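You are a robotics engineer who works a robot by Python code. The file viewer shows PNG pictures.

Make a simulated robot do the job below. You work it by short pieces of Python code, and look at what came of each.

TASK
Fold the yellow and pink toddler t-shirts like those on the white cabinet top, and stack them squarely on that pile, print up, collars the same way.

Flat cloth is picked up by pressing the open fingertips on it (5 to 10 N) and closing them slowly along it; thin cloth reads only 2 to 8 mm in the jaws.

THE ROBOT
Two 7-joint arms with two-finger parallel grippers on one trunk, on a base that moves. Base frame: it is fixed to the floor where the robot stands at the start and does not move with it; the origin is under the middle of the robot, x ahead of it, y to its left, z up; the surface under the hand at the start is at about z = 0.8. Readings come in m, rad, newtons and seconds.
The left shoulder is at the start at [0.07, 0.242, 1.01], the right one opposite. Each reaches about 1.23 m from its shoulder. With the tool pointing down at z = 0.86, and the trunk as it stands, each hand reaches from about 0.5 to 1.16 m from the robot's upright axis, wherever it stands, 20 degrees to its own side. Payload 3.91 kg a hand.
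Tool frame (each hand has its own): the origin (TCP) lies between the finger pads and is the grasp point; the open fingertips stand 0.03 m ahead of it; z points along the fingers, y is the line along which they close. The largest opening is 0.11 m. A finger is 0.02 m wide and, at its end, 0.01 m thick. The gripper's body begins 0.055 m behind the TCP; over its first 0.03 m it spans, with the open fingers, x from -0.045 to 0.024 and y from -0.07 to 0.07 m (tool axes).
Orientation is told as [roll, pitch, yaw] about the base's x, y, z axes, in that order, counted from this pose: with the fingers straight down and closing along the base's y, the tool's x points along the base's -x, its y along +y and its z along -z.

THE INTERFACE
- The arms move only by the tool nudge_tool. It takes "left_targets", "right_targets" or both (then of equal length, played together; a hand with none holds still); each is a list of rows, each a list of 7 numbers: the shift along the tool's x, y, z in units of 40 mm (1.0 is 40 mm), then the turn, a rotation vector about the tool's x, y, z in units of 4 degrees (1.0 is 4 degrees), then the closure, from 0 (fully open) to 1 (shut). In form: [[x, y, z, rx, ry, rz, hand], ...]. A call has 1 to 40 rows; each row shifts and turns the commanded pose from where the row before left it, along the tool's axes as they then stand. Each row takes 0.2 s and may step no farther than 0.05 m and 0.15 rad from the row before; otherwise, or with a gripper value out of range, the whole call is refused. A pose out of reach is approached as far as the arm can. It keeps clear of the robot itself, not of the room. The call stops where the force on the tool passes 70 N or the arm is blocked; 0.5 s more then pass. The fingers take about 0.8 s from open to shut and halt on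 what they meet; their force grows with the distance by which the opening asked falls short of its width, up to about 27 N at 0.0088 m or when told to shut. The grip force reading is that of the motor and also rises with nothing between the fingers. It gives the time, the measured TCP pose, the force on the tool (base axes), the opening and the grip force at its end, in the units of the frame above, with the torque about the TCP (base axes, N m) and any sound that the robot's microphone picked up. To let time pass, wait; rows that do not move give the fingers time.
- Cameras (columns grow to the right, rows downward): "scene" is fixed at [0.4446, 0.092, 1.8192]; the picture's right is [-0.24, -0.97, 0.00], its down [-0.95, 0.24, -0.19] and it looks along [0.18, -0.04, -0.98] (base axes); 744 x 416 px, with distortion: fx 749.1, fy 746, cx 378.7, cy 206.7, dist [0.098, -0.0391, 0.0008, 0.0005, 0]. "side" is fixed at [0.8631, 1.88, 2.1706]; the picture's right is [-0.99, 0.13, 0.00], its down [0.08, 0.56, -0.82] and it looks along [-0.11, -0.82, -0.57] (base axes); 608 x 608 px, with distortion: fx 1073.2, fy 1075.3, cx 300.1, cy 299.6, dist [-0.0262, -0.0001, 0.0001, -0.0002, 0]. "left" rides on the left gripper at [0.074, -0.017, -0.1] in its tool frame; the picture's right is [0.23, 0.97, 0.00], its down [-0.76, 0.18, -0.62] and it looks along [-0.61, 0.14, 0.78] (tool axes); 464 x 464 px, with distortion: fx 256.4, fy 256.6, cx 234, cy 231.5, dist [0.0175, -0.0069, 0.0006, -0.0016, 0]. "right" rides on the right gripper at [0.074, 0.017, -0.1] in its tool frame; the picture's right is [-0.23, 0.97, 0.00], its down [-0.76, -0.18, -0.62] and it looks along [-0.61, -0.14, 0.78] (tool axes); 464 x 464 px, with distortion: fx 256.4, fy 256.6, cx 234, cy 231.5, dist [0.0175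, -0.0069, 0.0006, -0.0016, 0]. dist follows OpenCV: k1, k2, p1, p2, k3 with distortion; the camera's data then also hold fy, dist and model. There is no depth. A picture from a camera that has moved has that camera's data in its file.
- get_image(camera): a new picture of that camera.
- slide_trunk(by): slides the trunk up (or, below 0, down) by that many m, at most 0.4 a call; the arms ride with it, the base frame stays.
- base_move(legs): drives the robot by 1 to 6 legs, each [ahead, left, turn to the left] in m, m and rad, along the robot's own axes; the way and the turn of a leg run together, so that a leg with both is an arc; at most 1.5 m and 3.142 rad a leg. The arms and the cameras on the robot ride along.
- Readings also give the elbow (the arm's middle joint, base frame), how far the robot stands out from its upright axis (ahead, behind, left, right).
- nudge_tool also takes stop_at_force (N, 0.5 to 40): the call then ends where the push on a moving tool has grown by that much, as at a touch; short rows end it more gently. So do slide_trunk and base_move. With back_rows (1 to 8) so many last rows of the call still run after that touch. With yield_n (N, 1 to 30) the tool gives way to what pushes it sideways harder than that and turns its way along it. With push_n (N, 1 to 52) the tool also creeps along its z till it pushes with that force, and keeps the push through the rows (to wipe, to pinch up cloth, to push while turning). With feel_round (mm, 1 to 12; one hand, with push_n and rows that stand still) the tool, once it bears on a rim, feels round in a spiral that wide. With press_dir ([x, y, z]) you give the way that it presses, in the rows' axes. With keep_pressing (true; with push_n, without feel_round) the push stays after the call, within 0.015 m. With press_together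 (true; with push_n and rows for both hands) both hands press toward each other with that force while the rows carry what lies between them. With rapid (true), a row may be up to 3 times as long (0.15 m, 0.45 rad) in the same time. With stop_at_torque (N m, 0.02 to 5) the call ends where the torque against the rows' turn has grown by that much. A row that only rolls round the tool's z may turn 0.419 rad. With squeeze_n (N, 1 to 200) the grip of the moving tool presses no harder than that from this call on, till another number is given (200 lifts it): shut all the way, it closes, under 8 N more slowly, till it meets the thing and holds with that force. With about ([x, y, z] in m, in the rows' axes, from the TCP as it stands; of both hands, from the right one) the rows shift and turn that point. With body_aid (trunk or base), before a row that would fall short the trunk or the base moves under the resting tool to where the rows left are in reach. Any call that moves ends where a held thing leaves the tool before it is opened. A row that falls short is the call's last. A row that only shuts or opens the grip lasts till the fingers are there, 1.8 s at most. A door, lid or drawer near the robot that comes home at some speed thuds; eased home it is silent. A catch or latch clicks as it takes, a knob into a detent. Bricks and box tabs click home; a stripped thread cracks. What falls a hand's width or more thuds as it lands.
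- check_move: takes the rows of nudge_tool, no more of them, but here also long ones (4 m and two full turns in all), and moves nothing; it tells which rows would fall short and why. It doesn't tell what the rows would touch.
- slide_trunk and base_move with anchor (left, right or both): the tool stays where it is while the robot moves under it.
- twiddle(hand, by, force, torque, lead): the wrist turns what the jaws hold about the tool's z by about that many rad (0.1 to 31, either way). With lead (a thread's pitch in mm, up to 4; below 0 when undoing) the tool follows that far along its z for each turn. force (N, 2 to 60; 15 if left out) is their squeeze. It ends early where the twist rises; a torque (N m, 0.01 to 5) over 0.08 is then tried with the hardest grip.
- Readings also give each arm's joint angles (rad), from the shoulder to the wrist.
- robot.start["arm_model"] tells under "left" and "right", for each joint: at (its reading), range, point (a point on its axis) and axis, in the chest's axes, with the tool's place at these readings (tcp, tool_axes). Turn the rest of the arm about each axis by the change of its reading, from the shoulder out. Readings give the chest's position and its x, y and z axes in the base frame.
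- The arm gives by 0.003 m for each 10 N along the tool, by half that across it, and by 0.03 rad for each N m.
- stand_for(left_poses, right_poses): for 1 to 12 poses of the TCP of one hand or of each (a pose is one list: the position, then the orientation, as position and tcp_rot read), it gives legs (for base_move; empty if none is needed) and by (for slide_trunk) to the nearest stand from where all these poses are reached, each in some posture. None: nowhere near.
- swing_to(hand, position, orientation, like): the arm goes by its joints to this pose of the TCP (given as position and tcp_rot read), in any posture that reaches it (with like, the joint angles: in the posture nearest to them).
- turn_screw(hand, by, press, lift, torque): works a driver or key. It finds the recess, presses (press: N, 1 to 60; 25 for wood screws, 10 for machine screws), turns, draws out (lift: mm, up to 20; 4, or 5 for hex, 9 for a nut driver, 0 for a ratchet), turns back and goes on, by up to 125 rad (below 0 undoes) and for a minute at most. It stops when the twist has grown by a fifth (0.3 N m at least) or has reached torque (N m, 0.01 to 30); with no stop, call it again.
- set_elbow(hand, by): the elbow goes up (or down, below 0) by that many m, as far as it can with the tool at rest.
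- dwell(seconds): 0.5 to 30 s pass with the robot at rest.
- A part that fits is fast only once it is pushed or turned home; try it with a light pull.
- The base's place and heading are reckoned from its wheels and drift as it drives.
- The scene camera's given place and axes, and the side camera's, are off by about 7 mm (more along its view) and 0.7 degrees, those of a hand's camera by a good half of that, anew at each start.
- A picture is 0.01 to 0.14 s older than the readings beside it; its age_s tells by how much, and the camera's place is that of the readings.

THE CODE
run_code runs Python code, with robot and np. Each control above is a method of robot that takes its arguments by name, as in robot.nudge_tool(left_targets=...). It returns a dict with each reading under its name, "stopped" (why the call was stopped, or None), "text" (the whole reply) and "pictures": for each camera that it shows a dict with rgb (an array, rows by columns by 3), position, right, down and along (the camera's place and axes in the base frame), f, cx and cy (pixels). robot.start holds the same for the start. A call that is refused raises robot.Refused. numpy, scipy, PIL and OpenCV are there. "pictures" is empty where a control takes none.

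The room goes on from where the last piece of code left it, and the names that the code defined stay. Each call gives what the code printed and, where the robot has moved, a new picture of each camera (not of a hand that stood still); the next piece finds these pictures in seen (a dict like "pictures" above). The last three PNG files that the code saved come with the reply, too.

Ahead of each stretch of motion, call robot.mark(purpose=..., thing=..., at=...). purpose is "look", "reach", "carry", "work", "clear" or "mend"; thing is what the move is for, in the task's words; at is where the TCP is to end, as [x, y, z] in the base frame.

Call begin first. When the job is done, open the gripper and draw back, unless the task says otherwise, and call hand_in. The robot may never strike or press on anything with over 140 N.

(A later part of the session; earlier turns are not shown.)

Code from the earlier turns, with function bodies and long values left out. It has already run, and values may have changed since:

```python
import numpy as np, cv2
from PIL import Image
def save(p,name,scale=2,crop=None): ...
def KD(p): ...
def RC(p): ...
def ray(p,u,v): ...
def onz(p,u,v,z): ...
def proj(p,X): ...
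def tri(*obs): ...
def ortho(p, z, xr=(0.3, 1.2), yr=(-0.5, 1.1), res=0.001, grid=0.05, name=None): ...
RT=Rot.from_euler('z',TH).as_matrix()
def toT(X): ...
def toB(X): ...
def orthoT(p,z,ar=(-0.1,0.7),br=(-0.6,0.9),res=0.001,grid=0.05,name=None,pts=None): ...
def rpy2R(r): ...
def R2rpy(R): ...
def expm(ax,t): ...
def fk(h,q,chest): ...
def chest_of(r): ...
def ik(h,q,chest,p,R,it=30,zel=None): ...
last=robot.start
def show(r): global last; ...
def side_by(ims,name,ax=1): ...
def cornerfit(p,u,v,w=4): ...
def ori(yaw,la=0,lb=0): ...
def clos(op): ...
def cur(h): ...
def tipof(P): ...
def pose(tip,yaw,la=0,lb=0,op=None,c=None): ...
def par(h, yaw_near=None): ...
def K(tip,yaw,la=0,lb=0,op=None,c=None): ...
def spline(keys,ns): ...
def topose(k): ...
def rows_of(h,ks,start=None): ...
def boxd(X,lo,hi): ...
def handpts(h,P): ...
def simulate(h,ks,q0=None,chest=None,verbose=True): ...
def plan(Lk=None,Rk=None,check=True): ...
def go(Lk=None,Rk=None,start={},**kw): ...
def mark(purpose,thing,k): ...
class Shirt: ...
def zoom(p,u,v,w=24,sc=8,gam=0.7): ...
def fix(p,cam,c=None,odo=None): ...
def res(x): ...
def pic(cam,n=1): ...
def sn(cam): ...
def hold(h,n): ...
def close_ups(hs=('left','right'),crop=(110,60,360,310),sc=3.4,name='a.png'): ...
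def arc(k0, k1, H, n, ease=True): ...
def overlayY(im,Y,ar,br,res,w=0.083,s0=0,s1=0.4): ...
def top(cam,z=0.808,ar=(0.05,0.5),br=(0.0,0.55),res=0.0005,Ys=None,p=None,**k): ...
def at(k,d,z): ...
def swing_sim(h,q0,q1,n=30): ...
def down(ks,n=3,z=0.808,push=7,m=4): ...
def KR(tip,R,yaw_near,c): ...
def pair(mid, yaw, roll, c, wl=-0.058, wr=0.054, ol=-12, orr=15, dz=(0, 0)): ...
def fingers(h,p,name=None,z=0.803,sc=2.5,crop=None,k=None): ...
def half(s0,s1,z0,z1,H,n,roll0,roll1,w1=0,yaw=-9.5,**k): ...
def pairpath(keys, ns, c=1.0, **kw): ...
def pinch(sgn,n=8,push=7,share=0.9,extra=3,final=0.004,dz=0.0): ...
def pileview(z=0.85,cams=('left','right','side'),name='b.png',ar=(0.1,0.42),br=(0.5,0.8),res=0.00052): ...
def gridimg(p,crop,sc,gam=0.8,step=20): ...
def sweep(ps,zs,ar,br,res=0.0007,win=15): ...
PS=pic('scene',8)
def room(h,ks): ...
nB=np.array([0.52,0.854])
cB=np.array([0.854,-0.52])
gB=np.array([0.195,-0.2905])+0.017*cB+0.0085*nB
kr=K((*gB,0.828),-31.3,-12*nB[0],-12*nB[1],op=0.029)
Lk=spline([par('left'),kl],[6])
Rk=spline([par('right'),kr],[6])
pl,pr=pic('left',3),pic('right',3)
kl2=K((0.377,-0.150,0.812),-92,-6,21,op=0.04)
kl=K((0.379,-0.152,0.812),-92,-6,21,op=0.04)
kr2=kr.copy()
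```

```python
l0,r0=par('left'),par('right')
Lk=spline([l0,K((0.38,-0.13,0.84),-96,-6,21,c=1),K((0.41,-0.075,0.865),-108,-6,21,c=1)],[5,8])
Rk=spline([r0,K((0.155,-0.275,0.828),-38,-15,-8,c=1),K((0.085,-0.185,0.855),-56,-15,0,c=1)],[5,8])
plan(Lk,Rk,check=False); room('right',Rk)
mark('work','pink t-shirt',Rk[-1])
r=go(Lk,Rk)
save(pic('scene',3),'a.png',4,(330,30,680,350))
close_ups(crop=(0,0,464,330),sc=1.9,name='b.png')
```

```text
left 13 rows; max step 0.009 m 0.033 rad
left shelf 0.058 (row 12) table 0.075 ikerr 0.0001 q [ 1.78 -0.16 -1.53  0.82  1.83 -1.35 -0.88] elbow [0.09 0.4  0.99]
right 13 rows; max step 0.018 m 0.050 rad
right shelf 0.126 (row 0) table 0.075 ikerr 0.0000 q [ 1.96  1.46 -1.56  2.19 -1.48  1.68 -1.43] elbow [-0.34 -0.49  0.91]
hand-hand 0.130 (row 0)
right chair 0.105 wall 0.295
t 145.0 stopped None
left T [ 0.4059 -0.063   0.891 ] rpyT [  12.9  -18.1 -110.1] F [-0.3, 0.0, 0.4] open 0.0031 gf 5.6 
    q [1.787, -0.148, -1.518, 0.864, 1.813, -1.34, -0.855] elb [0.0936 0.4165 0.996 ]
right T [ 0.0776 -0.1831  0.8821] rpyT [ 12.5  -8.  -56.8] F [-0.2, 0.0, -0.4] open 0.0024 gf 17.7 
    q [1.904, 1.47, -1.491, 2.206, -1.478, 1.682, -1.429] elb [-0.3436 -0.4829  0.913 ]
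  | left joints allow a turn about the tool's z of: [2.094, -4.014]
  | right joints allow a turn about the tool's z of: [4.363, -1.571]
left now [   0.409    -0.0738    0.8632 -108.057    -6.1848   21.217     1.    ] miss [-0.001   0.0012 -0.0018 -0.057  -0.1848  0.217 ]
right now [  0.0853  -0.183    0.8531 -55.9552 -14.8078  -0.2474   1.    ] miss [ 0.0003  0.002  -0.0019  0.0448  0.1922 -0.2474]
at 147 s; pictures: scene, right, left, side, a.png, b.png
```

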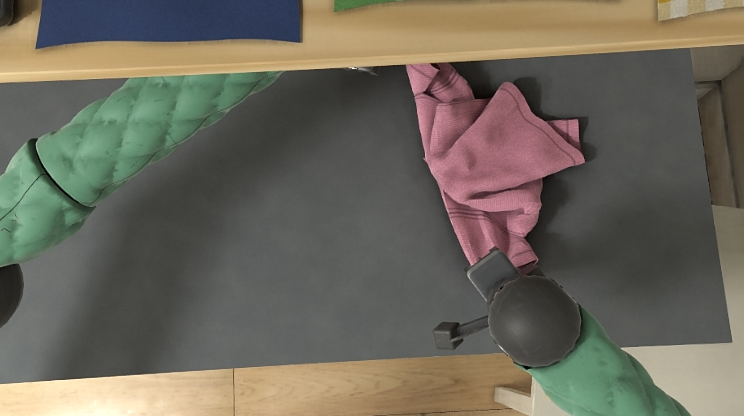

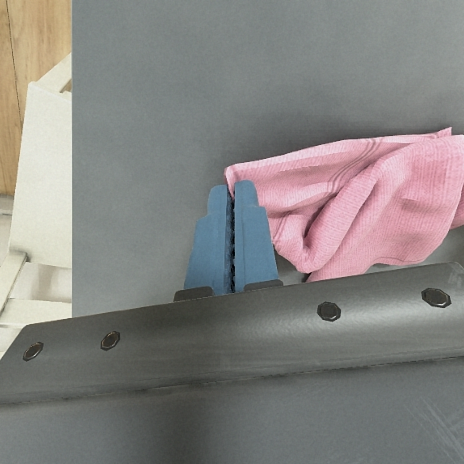

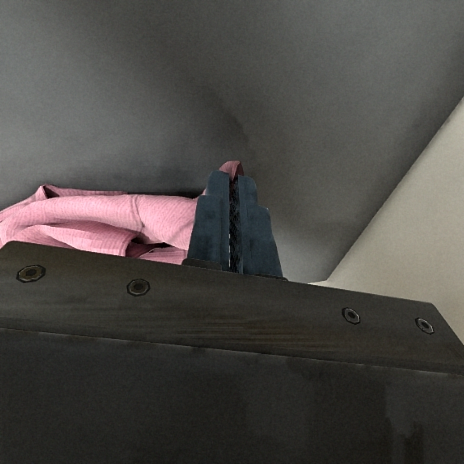

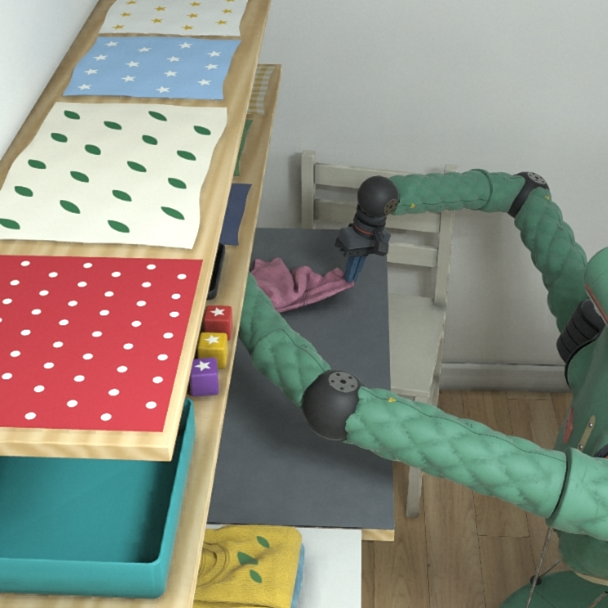

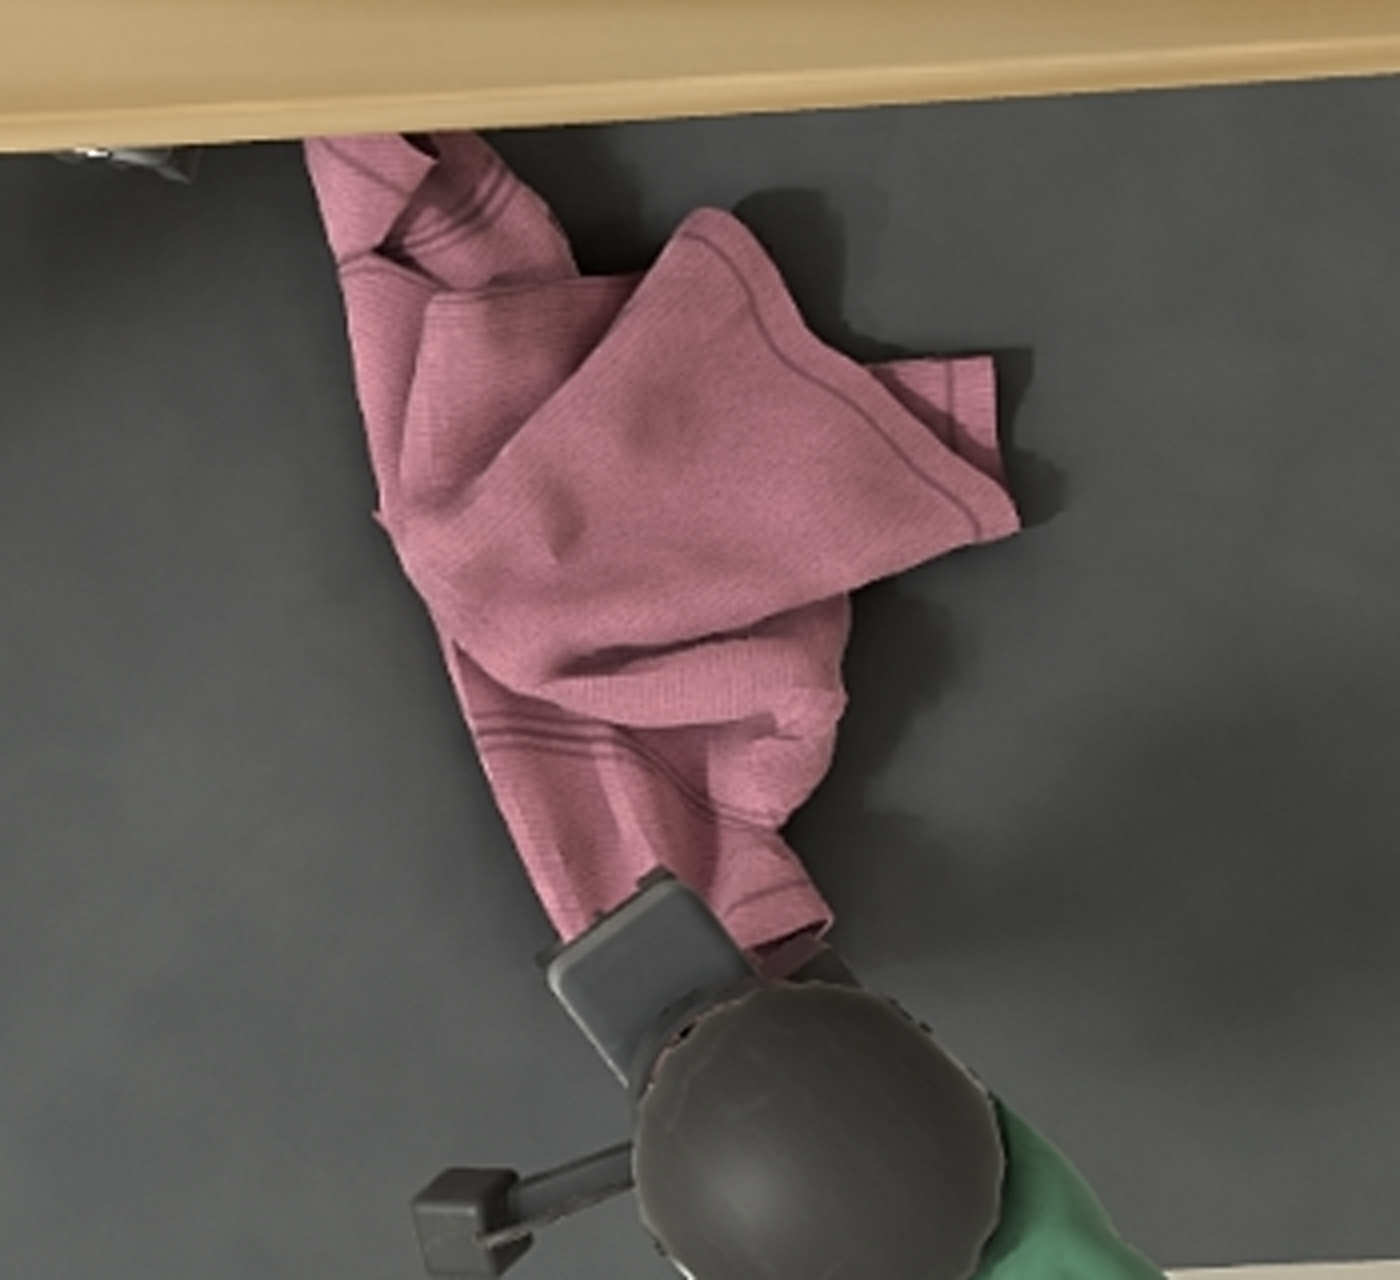

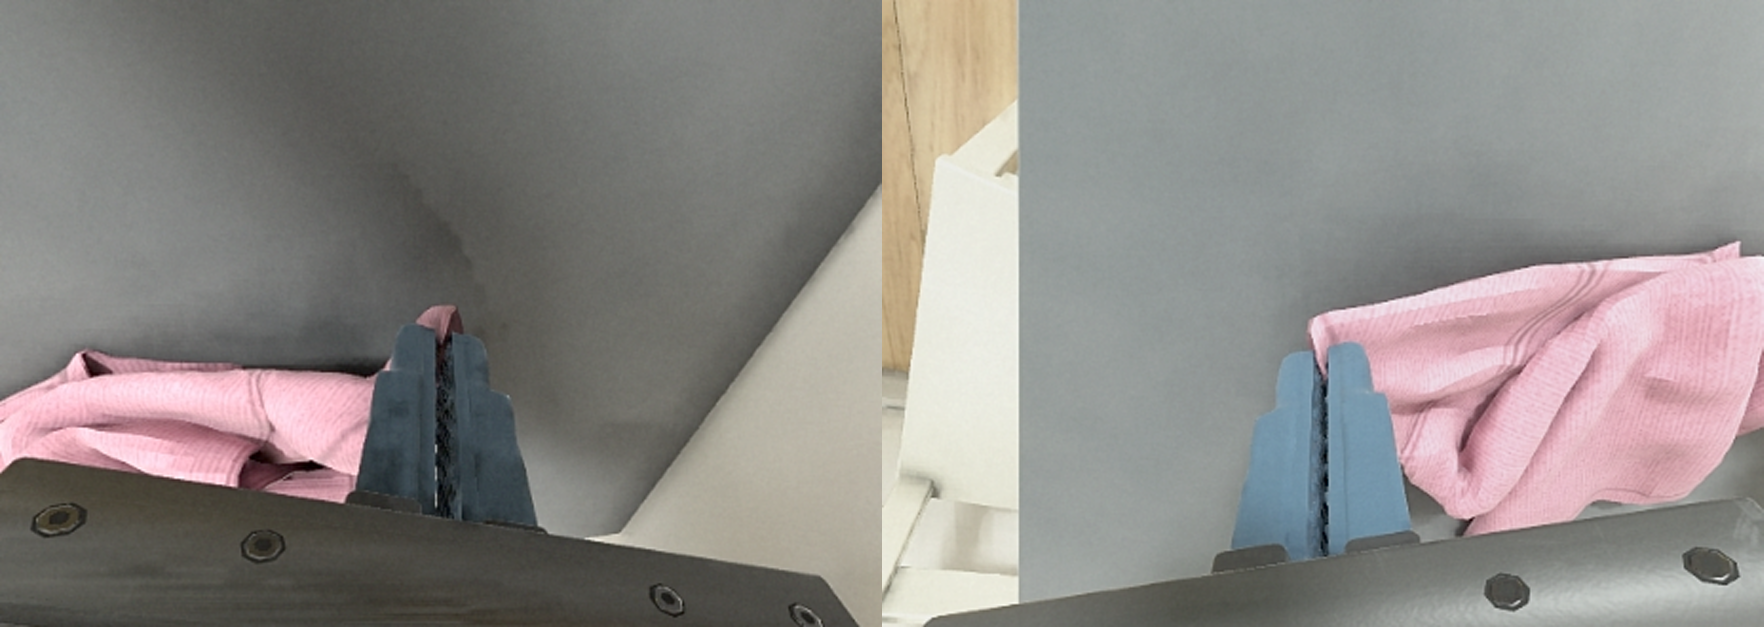

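```python
l0,r0=par('left'),par('right')
Lk=spline([l0,K((0.425,0.02,0.935),-100,-6,48,c=1),K((0.425,0.13,1.025),-95,-4,72,c=1),K((0.42,0.27,1.07),-92,-2,83,c=1)],[6,6,7])
Rk=spline([r0,K((0.065,-0.05,0.96),-70,-20,0,c=1),K((0.06,0.10,1.08),-82,-25,0,c=1),K((0.055,0.27,1.14),-88,-30,0,c=1)],[6,6,7])
print(np.linalg.norm((Lk-Rk)[:,:3],axis=1).round(3))
plan(Lk,Rk); room('right',Rk)
o=simulate('left',Lk,verbose=False); print([round(float((boxd(x[1],[0.255,-0.7,1.177],[0.7,1.1,1.46])-x[2]).min()),3) for x in o]); print(np.array([x[3] for x in o])[::3].round(2).tolist())
```

```text
[0.348 0.354 0.359 0.363 0.366 0.368 0.368 0.368 0.369 0.369 0.37  0.37
 0.371 0.372 0.372 0.372 0.372 0.372 0.372]
left 19 rows; max step 0.025 m 0.087 rad
left shelf 0.030 (row 18) table -0.015 ikerr 0.0000 q [ 1.45  0.48 -0.91  1.33  2.29 -1.02 -0.87] elbow [0.07 0.75 0.85]
right 19 rows; max step 0.034 m 0.046 rad
right shelf 0.175 (row 9) table 0.133 ikerr 0.0000 q [ 2.28  0.55 -1.36  2.   -1.3   1.78 -0.12] elbow [-0.07 -0.21  1.19]
hand-hand 0.250 (row 0)
every row is in reach
right chair 0.111 wall 0.301
[0.056, 0.053, 0.051, 0.049, 0.047, 0.046, 0.044, 0.042, 0.039, 0.037, 0.036, 0.034, 0.034, 0.033, 0.033, 0.032, 0.032, 0.031, 0.03]
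[[0.1, 0.44, 0.99], [0.11, 0.52, 0.96], [0.11, 0.59, 0.94], [0.11, 0.64, 0.9], [0.1, 0.68, 0.88], [0.09, 0.72, 0.86], [0.07, 0.75, 0.85]]
at 147 s; pictures: scene, side
```

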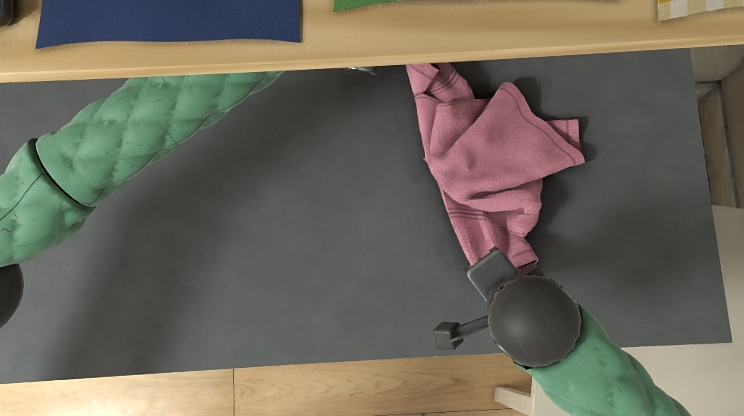

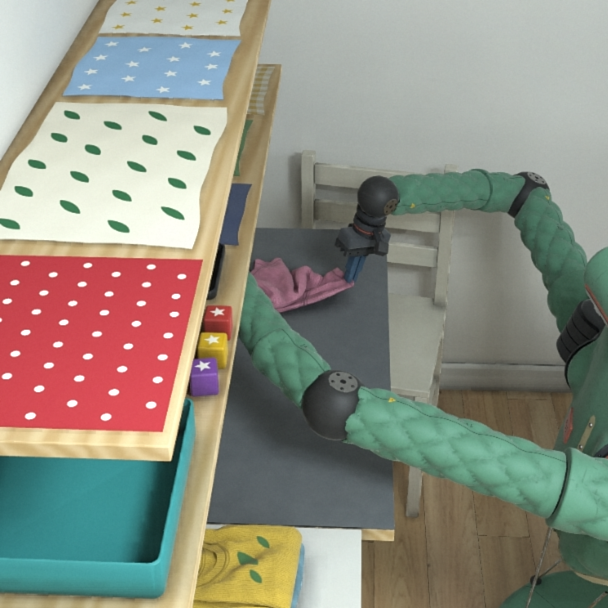

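```python
ch=chest_of(last); q0=np.array(last['left_joint angles']); P=cur('left')
def report(o):
    sh=min((boxd(x[1],[0.255,-0.7,1.177],[0.7,1.1,1.46])-x[2]).min() for x in o)
    tb=min((boxd(x[1],[0,-0.5,0.7],[0.7,1.0,0.80])-x[2]).min() for x in o)
    pi=min((boxd(x[1],[0.14,0.53,0.7],[0.6,1.0,0.88])-x[2]).min() for x in o)
    return 'shelf %.3f table %.3f pile %.3f'%(sh,tb,pi)
def fullpath(la,lb,aL=0.42,z=1.07):
    f=lambda t:(la*t-6*(1-t),lb*t+21*(1-t))
    return spline([l0,K((0.425,0.02,0.935),-100,*f(0.43),c=1),K((0.425,0.13,z-0.045),-95,*f(0.82),c=1),K((aL,0.27,z),-92,la,lb,c=1),K((aL,0.44,z),-92,la,lb,c=1),K((aL+0.01,0.28,0.96),-85,*f(0.55),c=1),K((aL+0.02,0.12,0.84),-80,0,10,c=1)],[6,6,7,6,8,8])
for dz in(0,0.05,0.09):
    q,e=ik('left',q0,ch,toB(P[0]),RT@P[1],60,zel=0.996+dz)
    for la,lb in((-2,83),(-35,72),(-55,58),(-70,35)):
        ks=fullpath(la,lb); o=simulate('left',ks,q0=q,verbose=False)
        print(dz,la,lb,report(o),'elbow z',np.array([x[3][2] for x in o])[::6].round(2),'j6',np.array([x[0][5] for x in o])[::6].round(2))
```

```text
0 -2 83 shelf 0.030 table -0.020 pile -0.041 elbow z [0.99 0.94 0.88 0.85 0.84 0.88 0.95] j6 [-1.28 -1.07 -0.97 -1.01 -1.2  -1.18 -1.32]
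0 -35 72 shelf 0.018 table 0.015 pile 0.023 elbow z [1.   0.98 0.94 0.91 0.87 0.92 0.98] j6 [-1.26 -0.89 -0.64 -0.6  -0.77 -0.88 -1.19]
0 -55 58 shelf 0.014 table 0.114 pile 0.075 elbow z [1.   1.02 1.01 0.99 0.97 1.   1.04] j6 [-1.25 -0.85 -0.59 -0.47 -0.44 -0.67 -1.07]
0 -70 35 shelf 0.013 table 0.114 pile 0.095 elbow z [1.01 1.07 1.09 1.07 1.04 1.08 1.07] j6 [-1.26 -0.93 -0.82 -0.76 -0.59 -0.73 -1.06]
0.05 -2 83 shelf 0.030 table 0.040 pile 0.011 elbow z [1.05 1.01 0.95 0.92 0.9  0.95 1.02] j6 [-1.16 -0.94 -0.86 -0.91 -1.11 -1.06 -1.18]
0.05 -35 72 shelf 0.018 table 0.077 pile 0.071 elbow z [1.05 1.07 1.03 0.98 0.93 0.99 1.05] j6 [-1.13 -0.71 -0.45 -0.45 -0.65 -0.73 -1.03]
0.05 -55 58 shelf -0.010 table 0.114 pile 0.105 elbow z [1.06 1.12 1.17 1.12 1.23 1.27 1.25] j6 [-1.12 -0.62 -0.25 -0.21  0.24  0.24  0.65]
0.05 -70 35 shelf 0.005 table 0.114 pile 0.130 elbow z [1.06 1.17 1.22 1.19 1.17 1.29 1.19] j6 [-1.13 -0.67 -0.54 -0.57 -0.37 -0.16 -0.79]
0.09 -2 83 shelf 0.030 table 0.085 pile 0.056 elbow z [1.09 1.07 1.01 0.97 0.95 1.   1.08] j6 [-1.07 -0.85 -0.79 -0.86 -1.07 -0.99 -1.08]
0.09 -35 72 shelf 0.018 table 0.114 pile 0.095 elbow z [1.1  1.13 1.09 1.03 0.98 1.05 1.12] j6 [-1.04 -0.58 -0.34 -0.36 -0.58 -0.62 -0.91]
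0.09 -55 58 shelf 0.004 table 0.114 pile 0.105 elbow z [1.1  1.19 1.27 1.26 1.05 1.11 1.12] j6 [-1.02 -0.45  0.08  0.2  -0.27 -0.44 -0.88]
0.09 -70 35 shelf -0.006 table 0.114 pile 0.130 elbow z [1.11 1.24 1.35 1.36 1.31 1.33 1.24] j6 [-1.03 -0.45  0.21  0.39  0.27 -0.02 -0.66]
at 147 s; pictures: none, as the robot has not moved
```

```python
for la,lb,z in((-48,68,1.06),(-52,66,1.06),(-54,66,1.065)):
    ks=fullpath(la,lb,z=z); o=simulate('left',ks,verbose=False)
    print(la,lb,report(o),'elbow z',np.array([x[3][2] for x in o])[::6].round(2),'j6',np.array([x[0][5] for x in o])[::6].round(2))
    print([round(float((boxd(x[1],[0.255,-0.7,1.177],[0.7,1.1,1.46])-x[2]).min()),3) for x in o][::2])
Lk=fullpath(-52,66,z=1.06)[:19]
Rk=spline([r0,K((0.065,-0.05,0.96),-70,-20,0,c=1),K((0.06,0.10,1.075),-82,-25,0,c=1),K((0.055,0.27,1.13),-88,-30,0,c=1)],[6,6,7])
plan(Lk,Rk,check=False)
if min((boxd(x[1],[0.255,-0.7,1.177],[0.7,1.1,1.46])-x[2]).min() for x in simulate('left',Lk[:10],verbose=False))>0.025:
    mark('work','pink t-shirt',Rk[-1])
    r=go(Lk[:10],Rk[:10])
    print('predicted elbow',simulate('left',Lk[10:],verbose=False)[-1][3],report(simulate('left',Lk[10:],verbose=False)))
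    save(pic('side',2),'a.png',4,(200,200,420,480))
```

```text
-48 68 shelf 0.032 table 0.044 pile 0.044 elbow z [0.99 0.99 0.96 0.94 0.89 0.94 1.  ] j6 [-1.26 -0.85 -0.54 -0.42 -0.53 -0.73 -1.13]
[0.055, 0.049, 0.045, 0.043, 0.043, 0.044, 0.044, 0.04, 0.034, 0.032, 0.032, 0.032, 0.032, 0.037, 0.041, 0.041, 0.041, 0.041, 0.043, 0.052, 0.07]
-52 66 shelf 0.033 table 0.069 pile 0.052 elbow z [0.99 1.   0.97 0.95 0.92 0.97 1.02] j6 [-1.26 -0.84 -0.53 -0.39 -0.44 -0.66 -1.09]
[0.055, 0.049, 0.045, 0.044, 0.045, 0.046, 0.046, 0.042, 0.036, 0.033, 0.033, 0.033, 0.033, 0.038, 0.043, 0.043, 0.042, 0.041, 0.043, 0.052, 0.07]
-54 66 shelf 0.031 table 0.081 pile 0.052 elbow z [0.99 1.   0.97 0.95 0.93 0.98 1.02] j6 [-1.26 -0.82 -0.52 -0.38 -0.4  -0.62 -1.06]
[0.056, 0.05, 0.047, 0.045, 0.044, 0.045, 0.045, 0.039, 0.033, 0.031, 0.031, 0.031, 0.031, 0.036, 0.044, 0.044, 0.044, 0.043, 0.045, 0.052, 0.07]
left 19 rows; max step 0.023 m 0.084 rad
left shelf 0.033 (row 18) table 0.088 ikerr 0.0000 q [ 1.7   0.69 -1.37  1.71  1.31 -0.39 -0.31] elbow [0.02 0.84 0.95]
right 19 rows; max step 0.033 m 0.046 rad
right shelf 0.175 (row 9) table 0.134 ikerr 0.0000 q [ 2.27  0.55 -1.37  2.02 -1.31  1.77 -0.11] elbow [-0.06 -0.21  1.19]
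hand-hand 0.245 (row 0)
t 150.3 stopped None
left T [0.4091 0.1149 1.0055] rpyT [  56.3  -42.3 -119.7] F [-0.3, -0.3, 0.1] open 0.0031 gf 5.2 
    q [1.784, 0.379, -1.47, 1.538, 1.374, -0.648, -0.325] elb [0.083  0.6994 0.993 ]
right T [0.0503 0.0515 1.0702] rpyT [ 22.8  -4.7 -79.8] F [-0.8, 0.0, -0.2] open 0.0024 gf 18.0 
    q [2.19, 1.018, -1.407, 2.206, -1.281, 1.778, -0.546] elb [-0.1739 -0.3899  1.069 ]
  | left joints allow a turn about the tool's z of: [2.618, -3.491]
  | right joints allow a turn about the tool's z of: [3.665, -2.443]
left now [  0.4252   0.0928   0.9932 -96.3536 -38.7628  53.145    1.    ] miss [ 0.0002  0.0008  0.0011 -0.007   0.1698 -0.0706]
right now [  0.0622   0.0513   1.0426 -78.8047 -23.2552   0.3153   1.    ] miss [ 0.0008  0.0017 -0.0007 -0.0349  0.1407  0.3153]
predicted elbow [0.0171 0.844  0.9514] shelf 0.033 table 0.089 pile 0.052
at 151 s; pictures: scene, right, left, side, a.png
```

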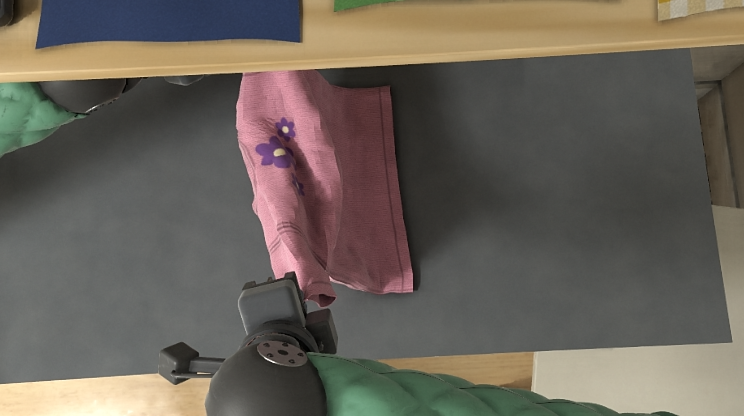

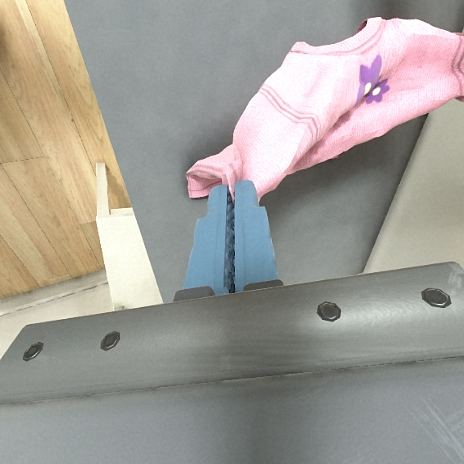

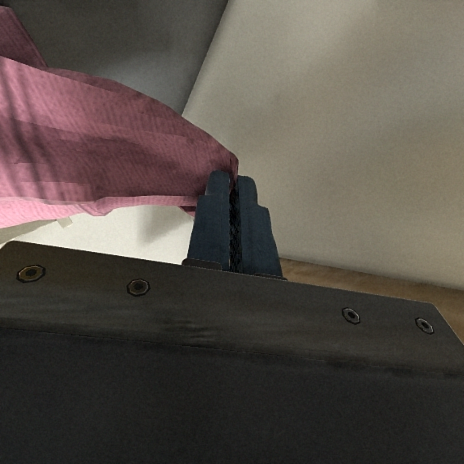

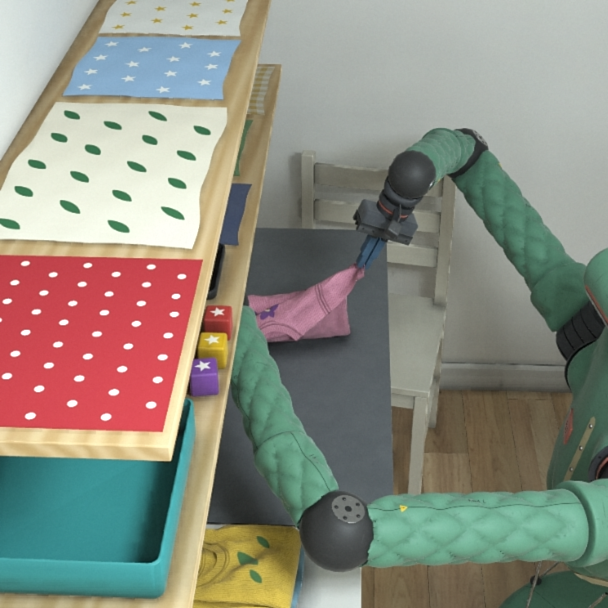

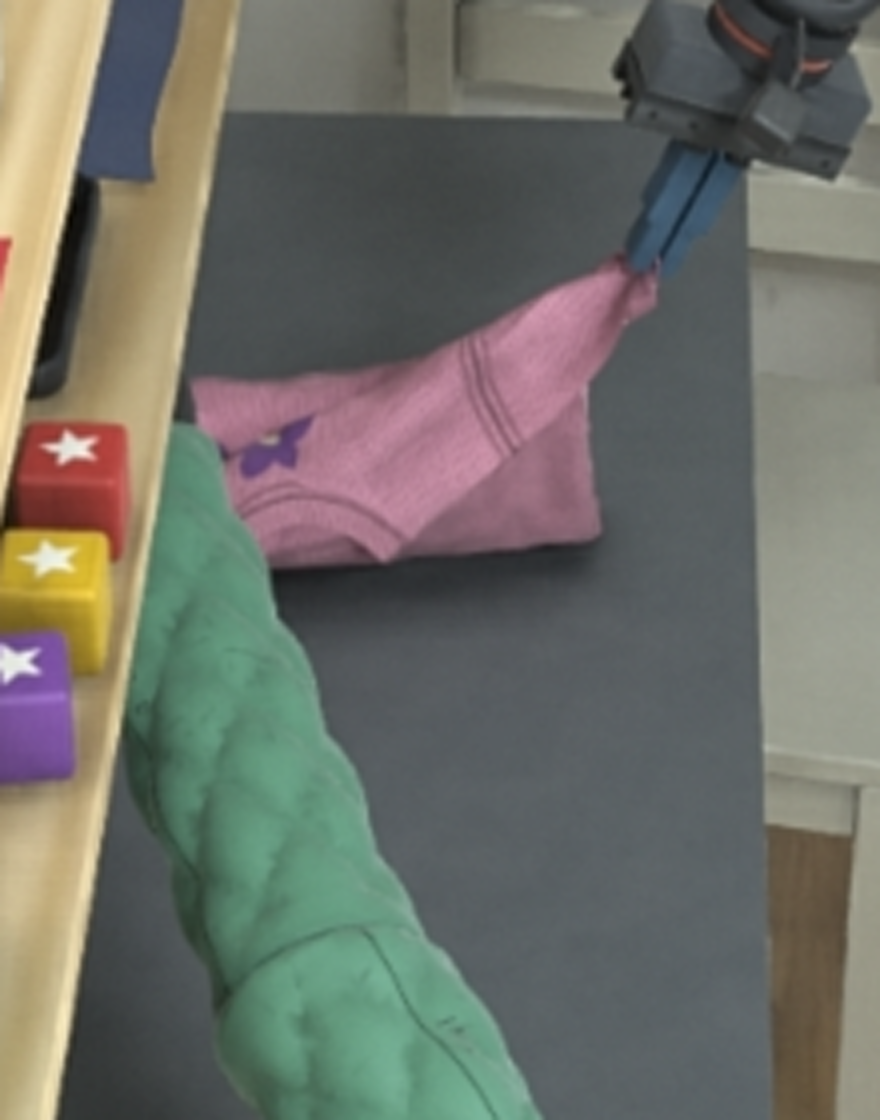

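```python
l0,r0=par('left'),par('right')
Lk=spline([l0,K((0.435,0.19,1.045),-94,-48,62,c=1),K((0.44,0.33,1.066),-92,-54,66,c=1)],[5,7])
Rk=spline([r0,K((0.06,0.17,1.115),-84,-27,0,c=1),K((0.058,0.33,1.145),-88,-30,0,c=1)],[5,7])
print(np.linalg.norm((Lk-Rk)[:,:3],axis=1).round(3))
plan(Lk,Rk,check=False); o=simulate('left',Lk,verbose=False); print(report(o))
if min((boxd(x[1],[0.255,-0.7,1.177],[0.7,1.1,1.46])-x[2]).min() for x in o)>0.025:
    r=go(Lk,Rk)
    save(pic('side',2),'a.png',4,(180,300,440,580))
    close_ups(crop=(0,0,464,330),sc=1.9,name='b.png')
```

```text
[0.372 0.375 0.378 0.38  0.382 0.384 0.385 0.387 0.388 0.389 0.39  0.39 ]
left 12 rows; max step 0.023 m 0.055 rad
left shelf 0.030 (row 10) table 0.081 ikerr 0.0000 q [ 1.7   0.75 -1.36  1.68  1.48 -0.37 -0.51] elbow [-0.    0.87  0.94]
right 12 rows; max step 0.030 m 0.026 rad
right shelf 0.174 (row 0) table 0.261 ikerr 0.0000 q [ 2.32  0.45 -1.42  1.93 -1.29  1.73 -0.09] elbow [-0.06 -0.16  1.23]
hand-hand 0.247 (row 0)
shelf 0.030 table 0.081 pile 0.055
t 155.3 stopped None
left T [0.4206 0.3522 1.0683] rpyT [  83.3  -48.3 -135.6] F [-0.5, -0.1, 0.0] open 0.0031 gf 5.3 
    q [1.707, 0.749, -1.363, 1.698, 1.422, -0.372, -0.452] elb [-0.004   0.8754  0.946 ]
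right T [0.0424 0.3286 1.1708] rpyT [ 30.1  -1.  -88.1] F [-0.2, -0.1, -0.4] open 0.0024 gf 17.8 
    q [2.33, 0.468, -1.403, 1.953, -1.279, 1.735, -0.084] elb [-0.0683 -0.1614  1.23  ]
  | left joints allow a turn about the tool's z of: [2.443, -3.665]
  | right joints allow a turn about the tool's z of: [3.316, -2.967]
left now [  0.4396   0.3291   1.066  -92.0706 -54.3437  66.0776   1.    ] miss [-0.0004 -0.0009 -0.     -0.0706 -0.3437  0.0776]
right now [  0.0575   0.3287   1.1448 -87.8562 -30.0944  -0.1056   1.    ] miss [-0.0005 -0.0013 -0.0002  0.1438 -0.0944 -0.1056]
at 157 s; pictures: scene, right, left, side, a.png, b.png
```

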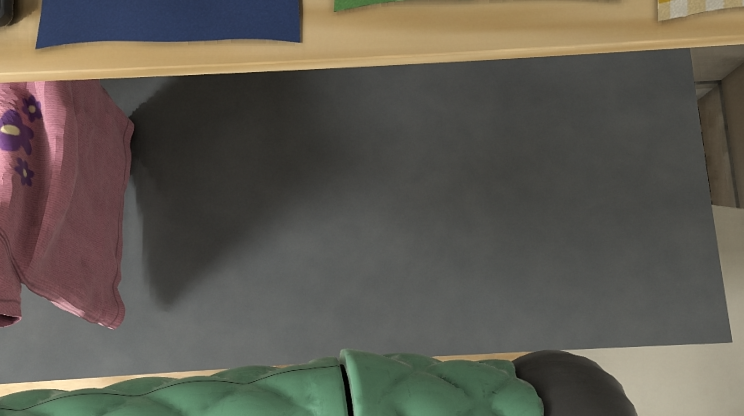

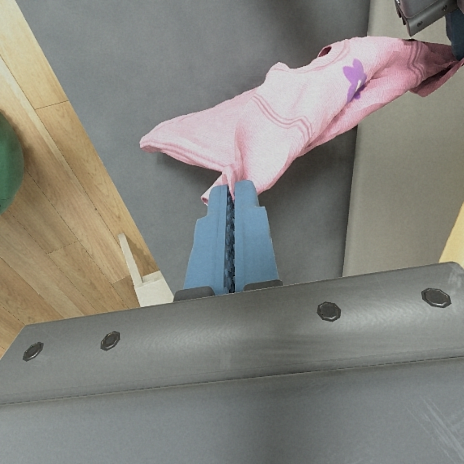

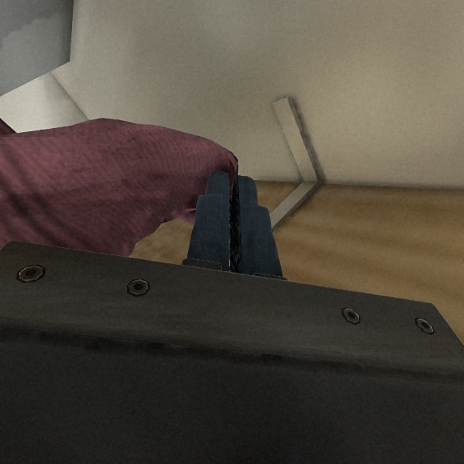

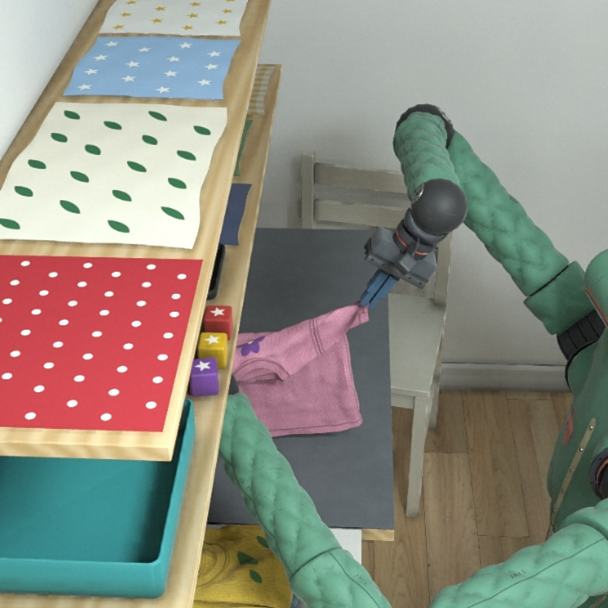

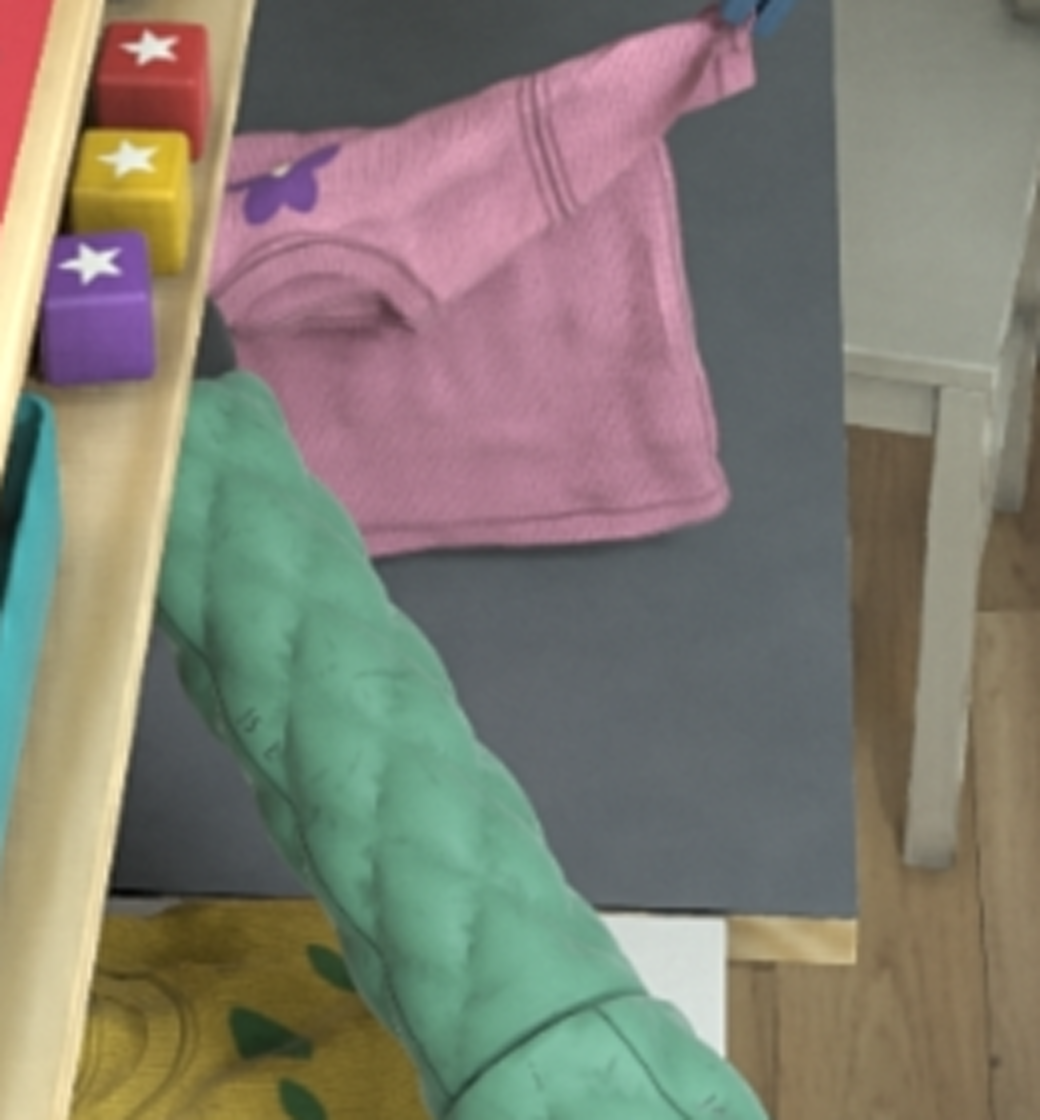

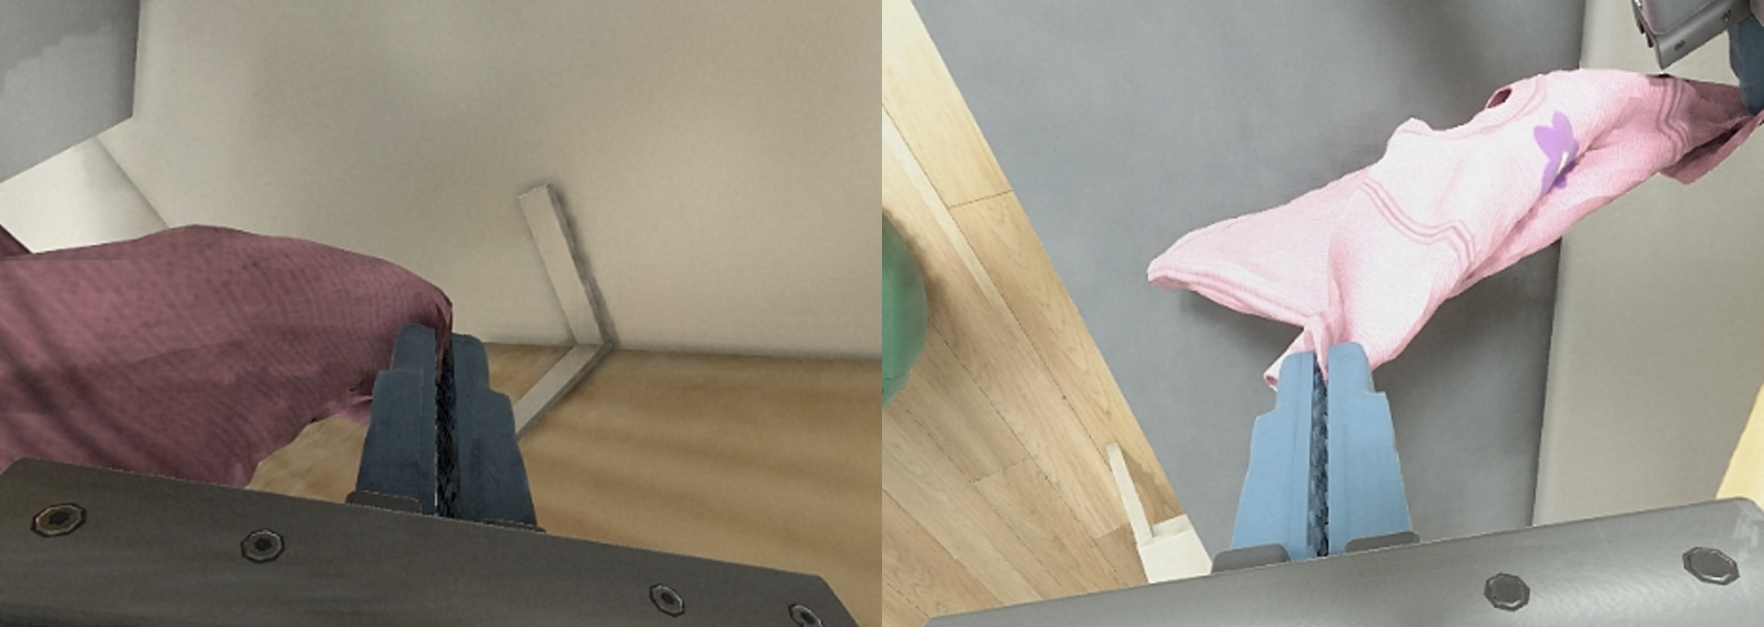

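```python
pl,pr,ps,pd=pic('left',1),pic('right',1),pic('scene',2),pic('side',1)
def ona(p,u,v,a):
    o=toT(p['position']); d=RT.T@ray(p,u,v); return o+d*(a-o[0])/d[0]
print('bracket corner',ona(pl,320,183,0.6),'foot',ona(pl,282,98,0.6),'arm',toT(onz(pl,277,222,1.165)),'shelf/wall',ona(pl,400,186,0.6),ona(pl,460,189,0.6))
X,e=tri((ps,116,326),(pd,361,425),(pr,140,143)); print('hem near',toT(X),e)
print('hem far if on table',toT(onz(ps,133,124,0.803)))
Image.fromarray(gridimg(ps,(0,60,200,340),4,0.7)).save('a.png')
```

```text
bracket corner [0.6    0.2302 1.1849] foot [0.6    0.2213 1.0711] arm [0.5036 0.2517 1.165 ] shelf/wall [0.6    0.328  1.1824] [0.6    0.3747 1.1819]
hem near [0.0573 0.2975 0.849 ] [0.0016444347079445597, 0.0011125181043938838, 0.0019733352006608795]
hem far if on table [0.3375 0.2917 0.803 ]
at 157 s; pictures: a.png
```

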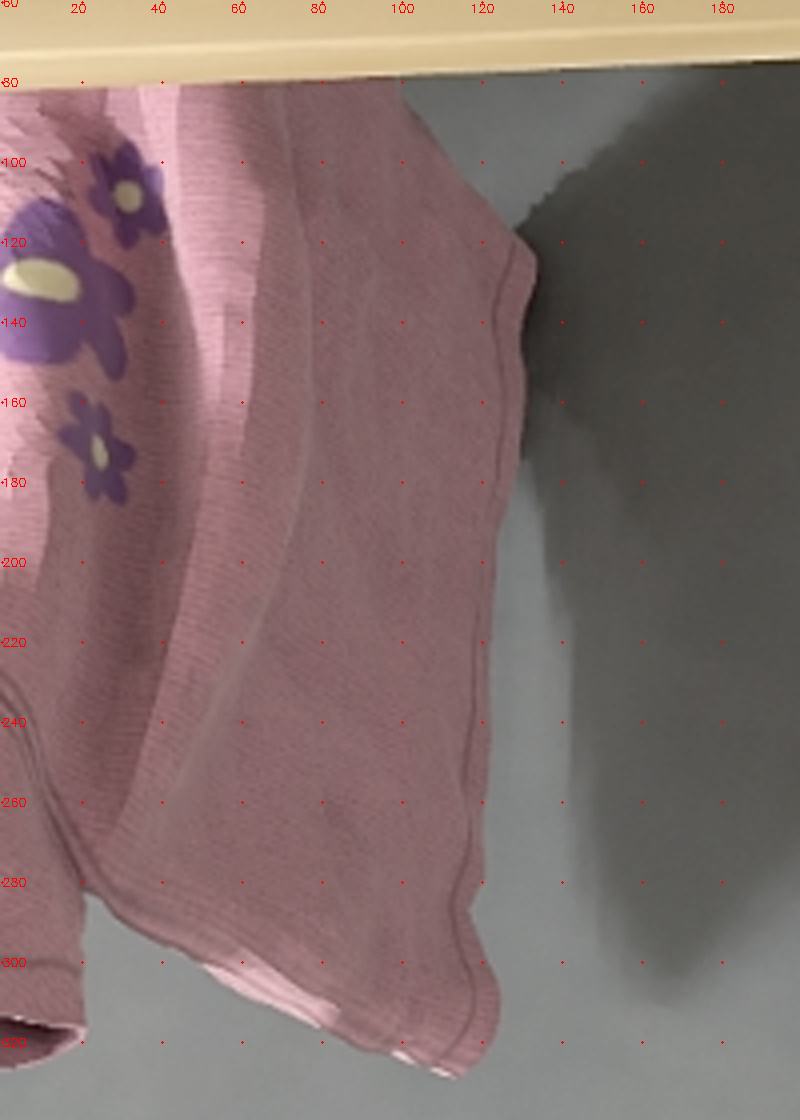

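```python
l0,r0=par('left'),par('right')
Lk=spline([l0,K((0.462,0.45,1.071),-92,-55,66,c=1),K((0.465,0.38,1.066),-92,-54,65,c=1),K((0.47,0.27,0.98),-92,-40,50,c=1),K((0.475,0.16,0.885),-94,-16,27,c=1),K((0.478,0.10,0.83),-98,0,10,c=1)],[7,5,7,7,6])
Rk=spline([r0,K((0.064,0.45,1.135),-88,-30,0,c=1),K((0.064,0.38,1.115),-88,-29,0,c=1),K((0.064,0.27,1.0),-86,-24,0,c=1),K((0.066,0.16,0.89),-82,-18,0,c=1),K((0.068,0.10,0.83),-78,-14,0,c=1)],[7,5,7,7,6])
print(np.linalg.norm((Lk-Rk)[:,:3],axis=1).round(3))
plan(Lk,Rk,check=True); o=simulate('left',Lk,verbose=False); print(report(o)); print([round(float((boxd(x[1],[0.255,-0.7,1.177],[0.7,1.1,1.46])-x[2]).min()),3) for x in o]);print(np.array([x[3][2] for x in o]).round(2))
```

```text
[0.393 0.395 0.398 0.399 0.401 0.402 0.403 0.404 0.404 0.404 0.404 0.404
 0.404 0.404 0.405 0.405 0.405 0.406 0.406 0.407 0.407 0.408 0.408 0.408
 0.409 0.409 0.409 0.409 0.41  0.41  0.41  0.41 ]
left 32 rows; max step 0.033 m 0.089 rad
left shelf 0.027 (row 6) table 0.053 ikerr 0.0001 q [ 1.79 -0.05 -1.68  0.74  1.93 -1.53 -0.91] elbow [0.1  0.47 1.  ]
right 32 rows; max step 0.033 m 0.019 rad
right shelf 0.181 (row 15) table 0.096 ikerr 0.0001 q [ 1.97  0.98 -1.61  2.35 -1.45  1.57 -0.42] elbow [-0.12 -0.38  1.01]
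hand-hand 0.187 (row 31)
every row is in reach
shelf 0.027 table 0.053 pile 0.049
[0.03, 0.029, 0.028, 0.027, 0.027, 0.027, 0.027, 0.027, 0.027, 0.027, 0.028, 0.028, 0.03, 0.035, 0.041, 0.046, 0.048, 0.05, 0.051, 0.051, 0.05, 0.05, 0.05, 0.05, 0.052, 0.054, 0.057, 0.061, 0.065, 0.07, 0.075, 0.08]
[0.94 0.93 0.92 0.92 0.91 0.91 0.91 0.91 0.91 0.92 0.93 0.93 0.94 0.95
 0.95 0.96 0.97 0.97 0.98 0.98 0.99 0.99 1.   1.   1.01 1.01 1.01 1.01
 1.01 1.   1.   1.  ]
at 157 s; pictures: scene, side
```

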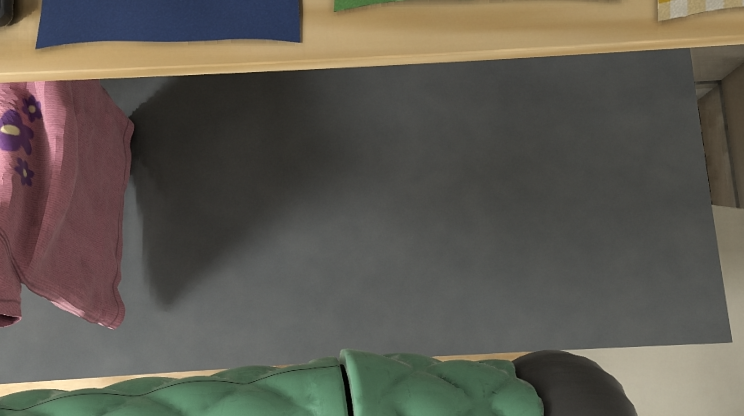

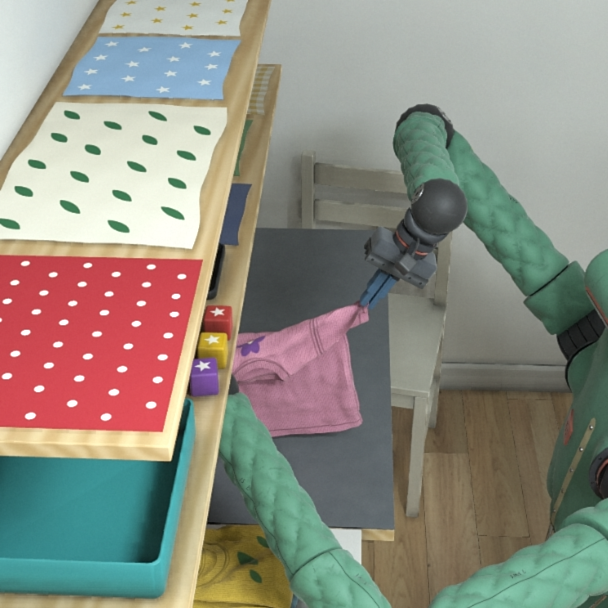

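```python
mark('work','pink t-shirt',Rk[-1])
r=go(Lk[:16],Rk[:16])
save(pic('side',2),'a.png',4,(180,300,440,580))
Image.fromarray(gridimg(pic('scene',2),(0,60,260,360),4,0.7)).save('b.png')
```

```text
t 161.7 stopped None
left T [0.4492 0.3379 1.0328] rpyT [  68.2  -46.2 -124.6] F [-0.5, -0.1, 0.0] open 0.0031 gf 4.6 
    q [1.737, 0.691, -1.415, 1.607, 1.576, -0.513, -0.599] elb [0.013  0.8501 0.959 ]
right T [0.0512 0.3164 1.0836] rpyT [ 26.5  -1.2 -87.7] F [0.0, -0.1, -0.3] open 0.0024 gf 18.1 
    q [2.251, 0.506, -1.457, 2.068, -1.307, 1.667, -0.037] elb [-0.0474 -0.1809  1.193 ]
  | left joints allow a turn about the tool's z of: [2.269, -3.665]
  | right joints allow a turn about the tool's z of: [3.142, -2.967]
left now [  0.4676   0.3155   1.0251 -92.4241 -47.5322  58.1284   1.    ] miss [-0.0002 -0.0024 -0.0001 -0.4241  0.1972 -0.0595]
right now [  0.0646   0.3164   1.0568 -87.4332 -26.5532   0.0582   1.    ] miss [ 0.0006 -0.0015  0.0003 -0.2729 -0.0446  0.0582]
at 163 s; pictures: scene, right, left, side, a.png, b.png
```

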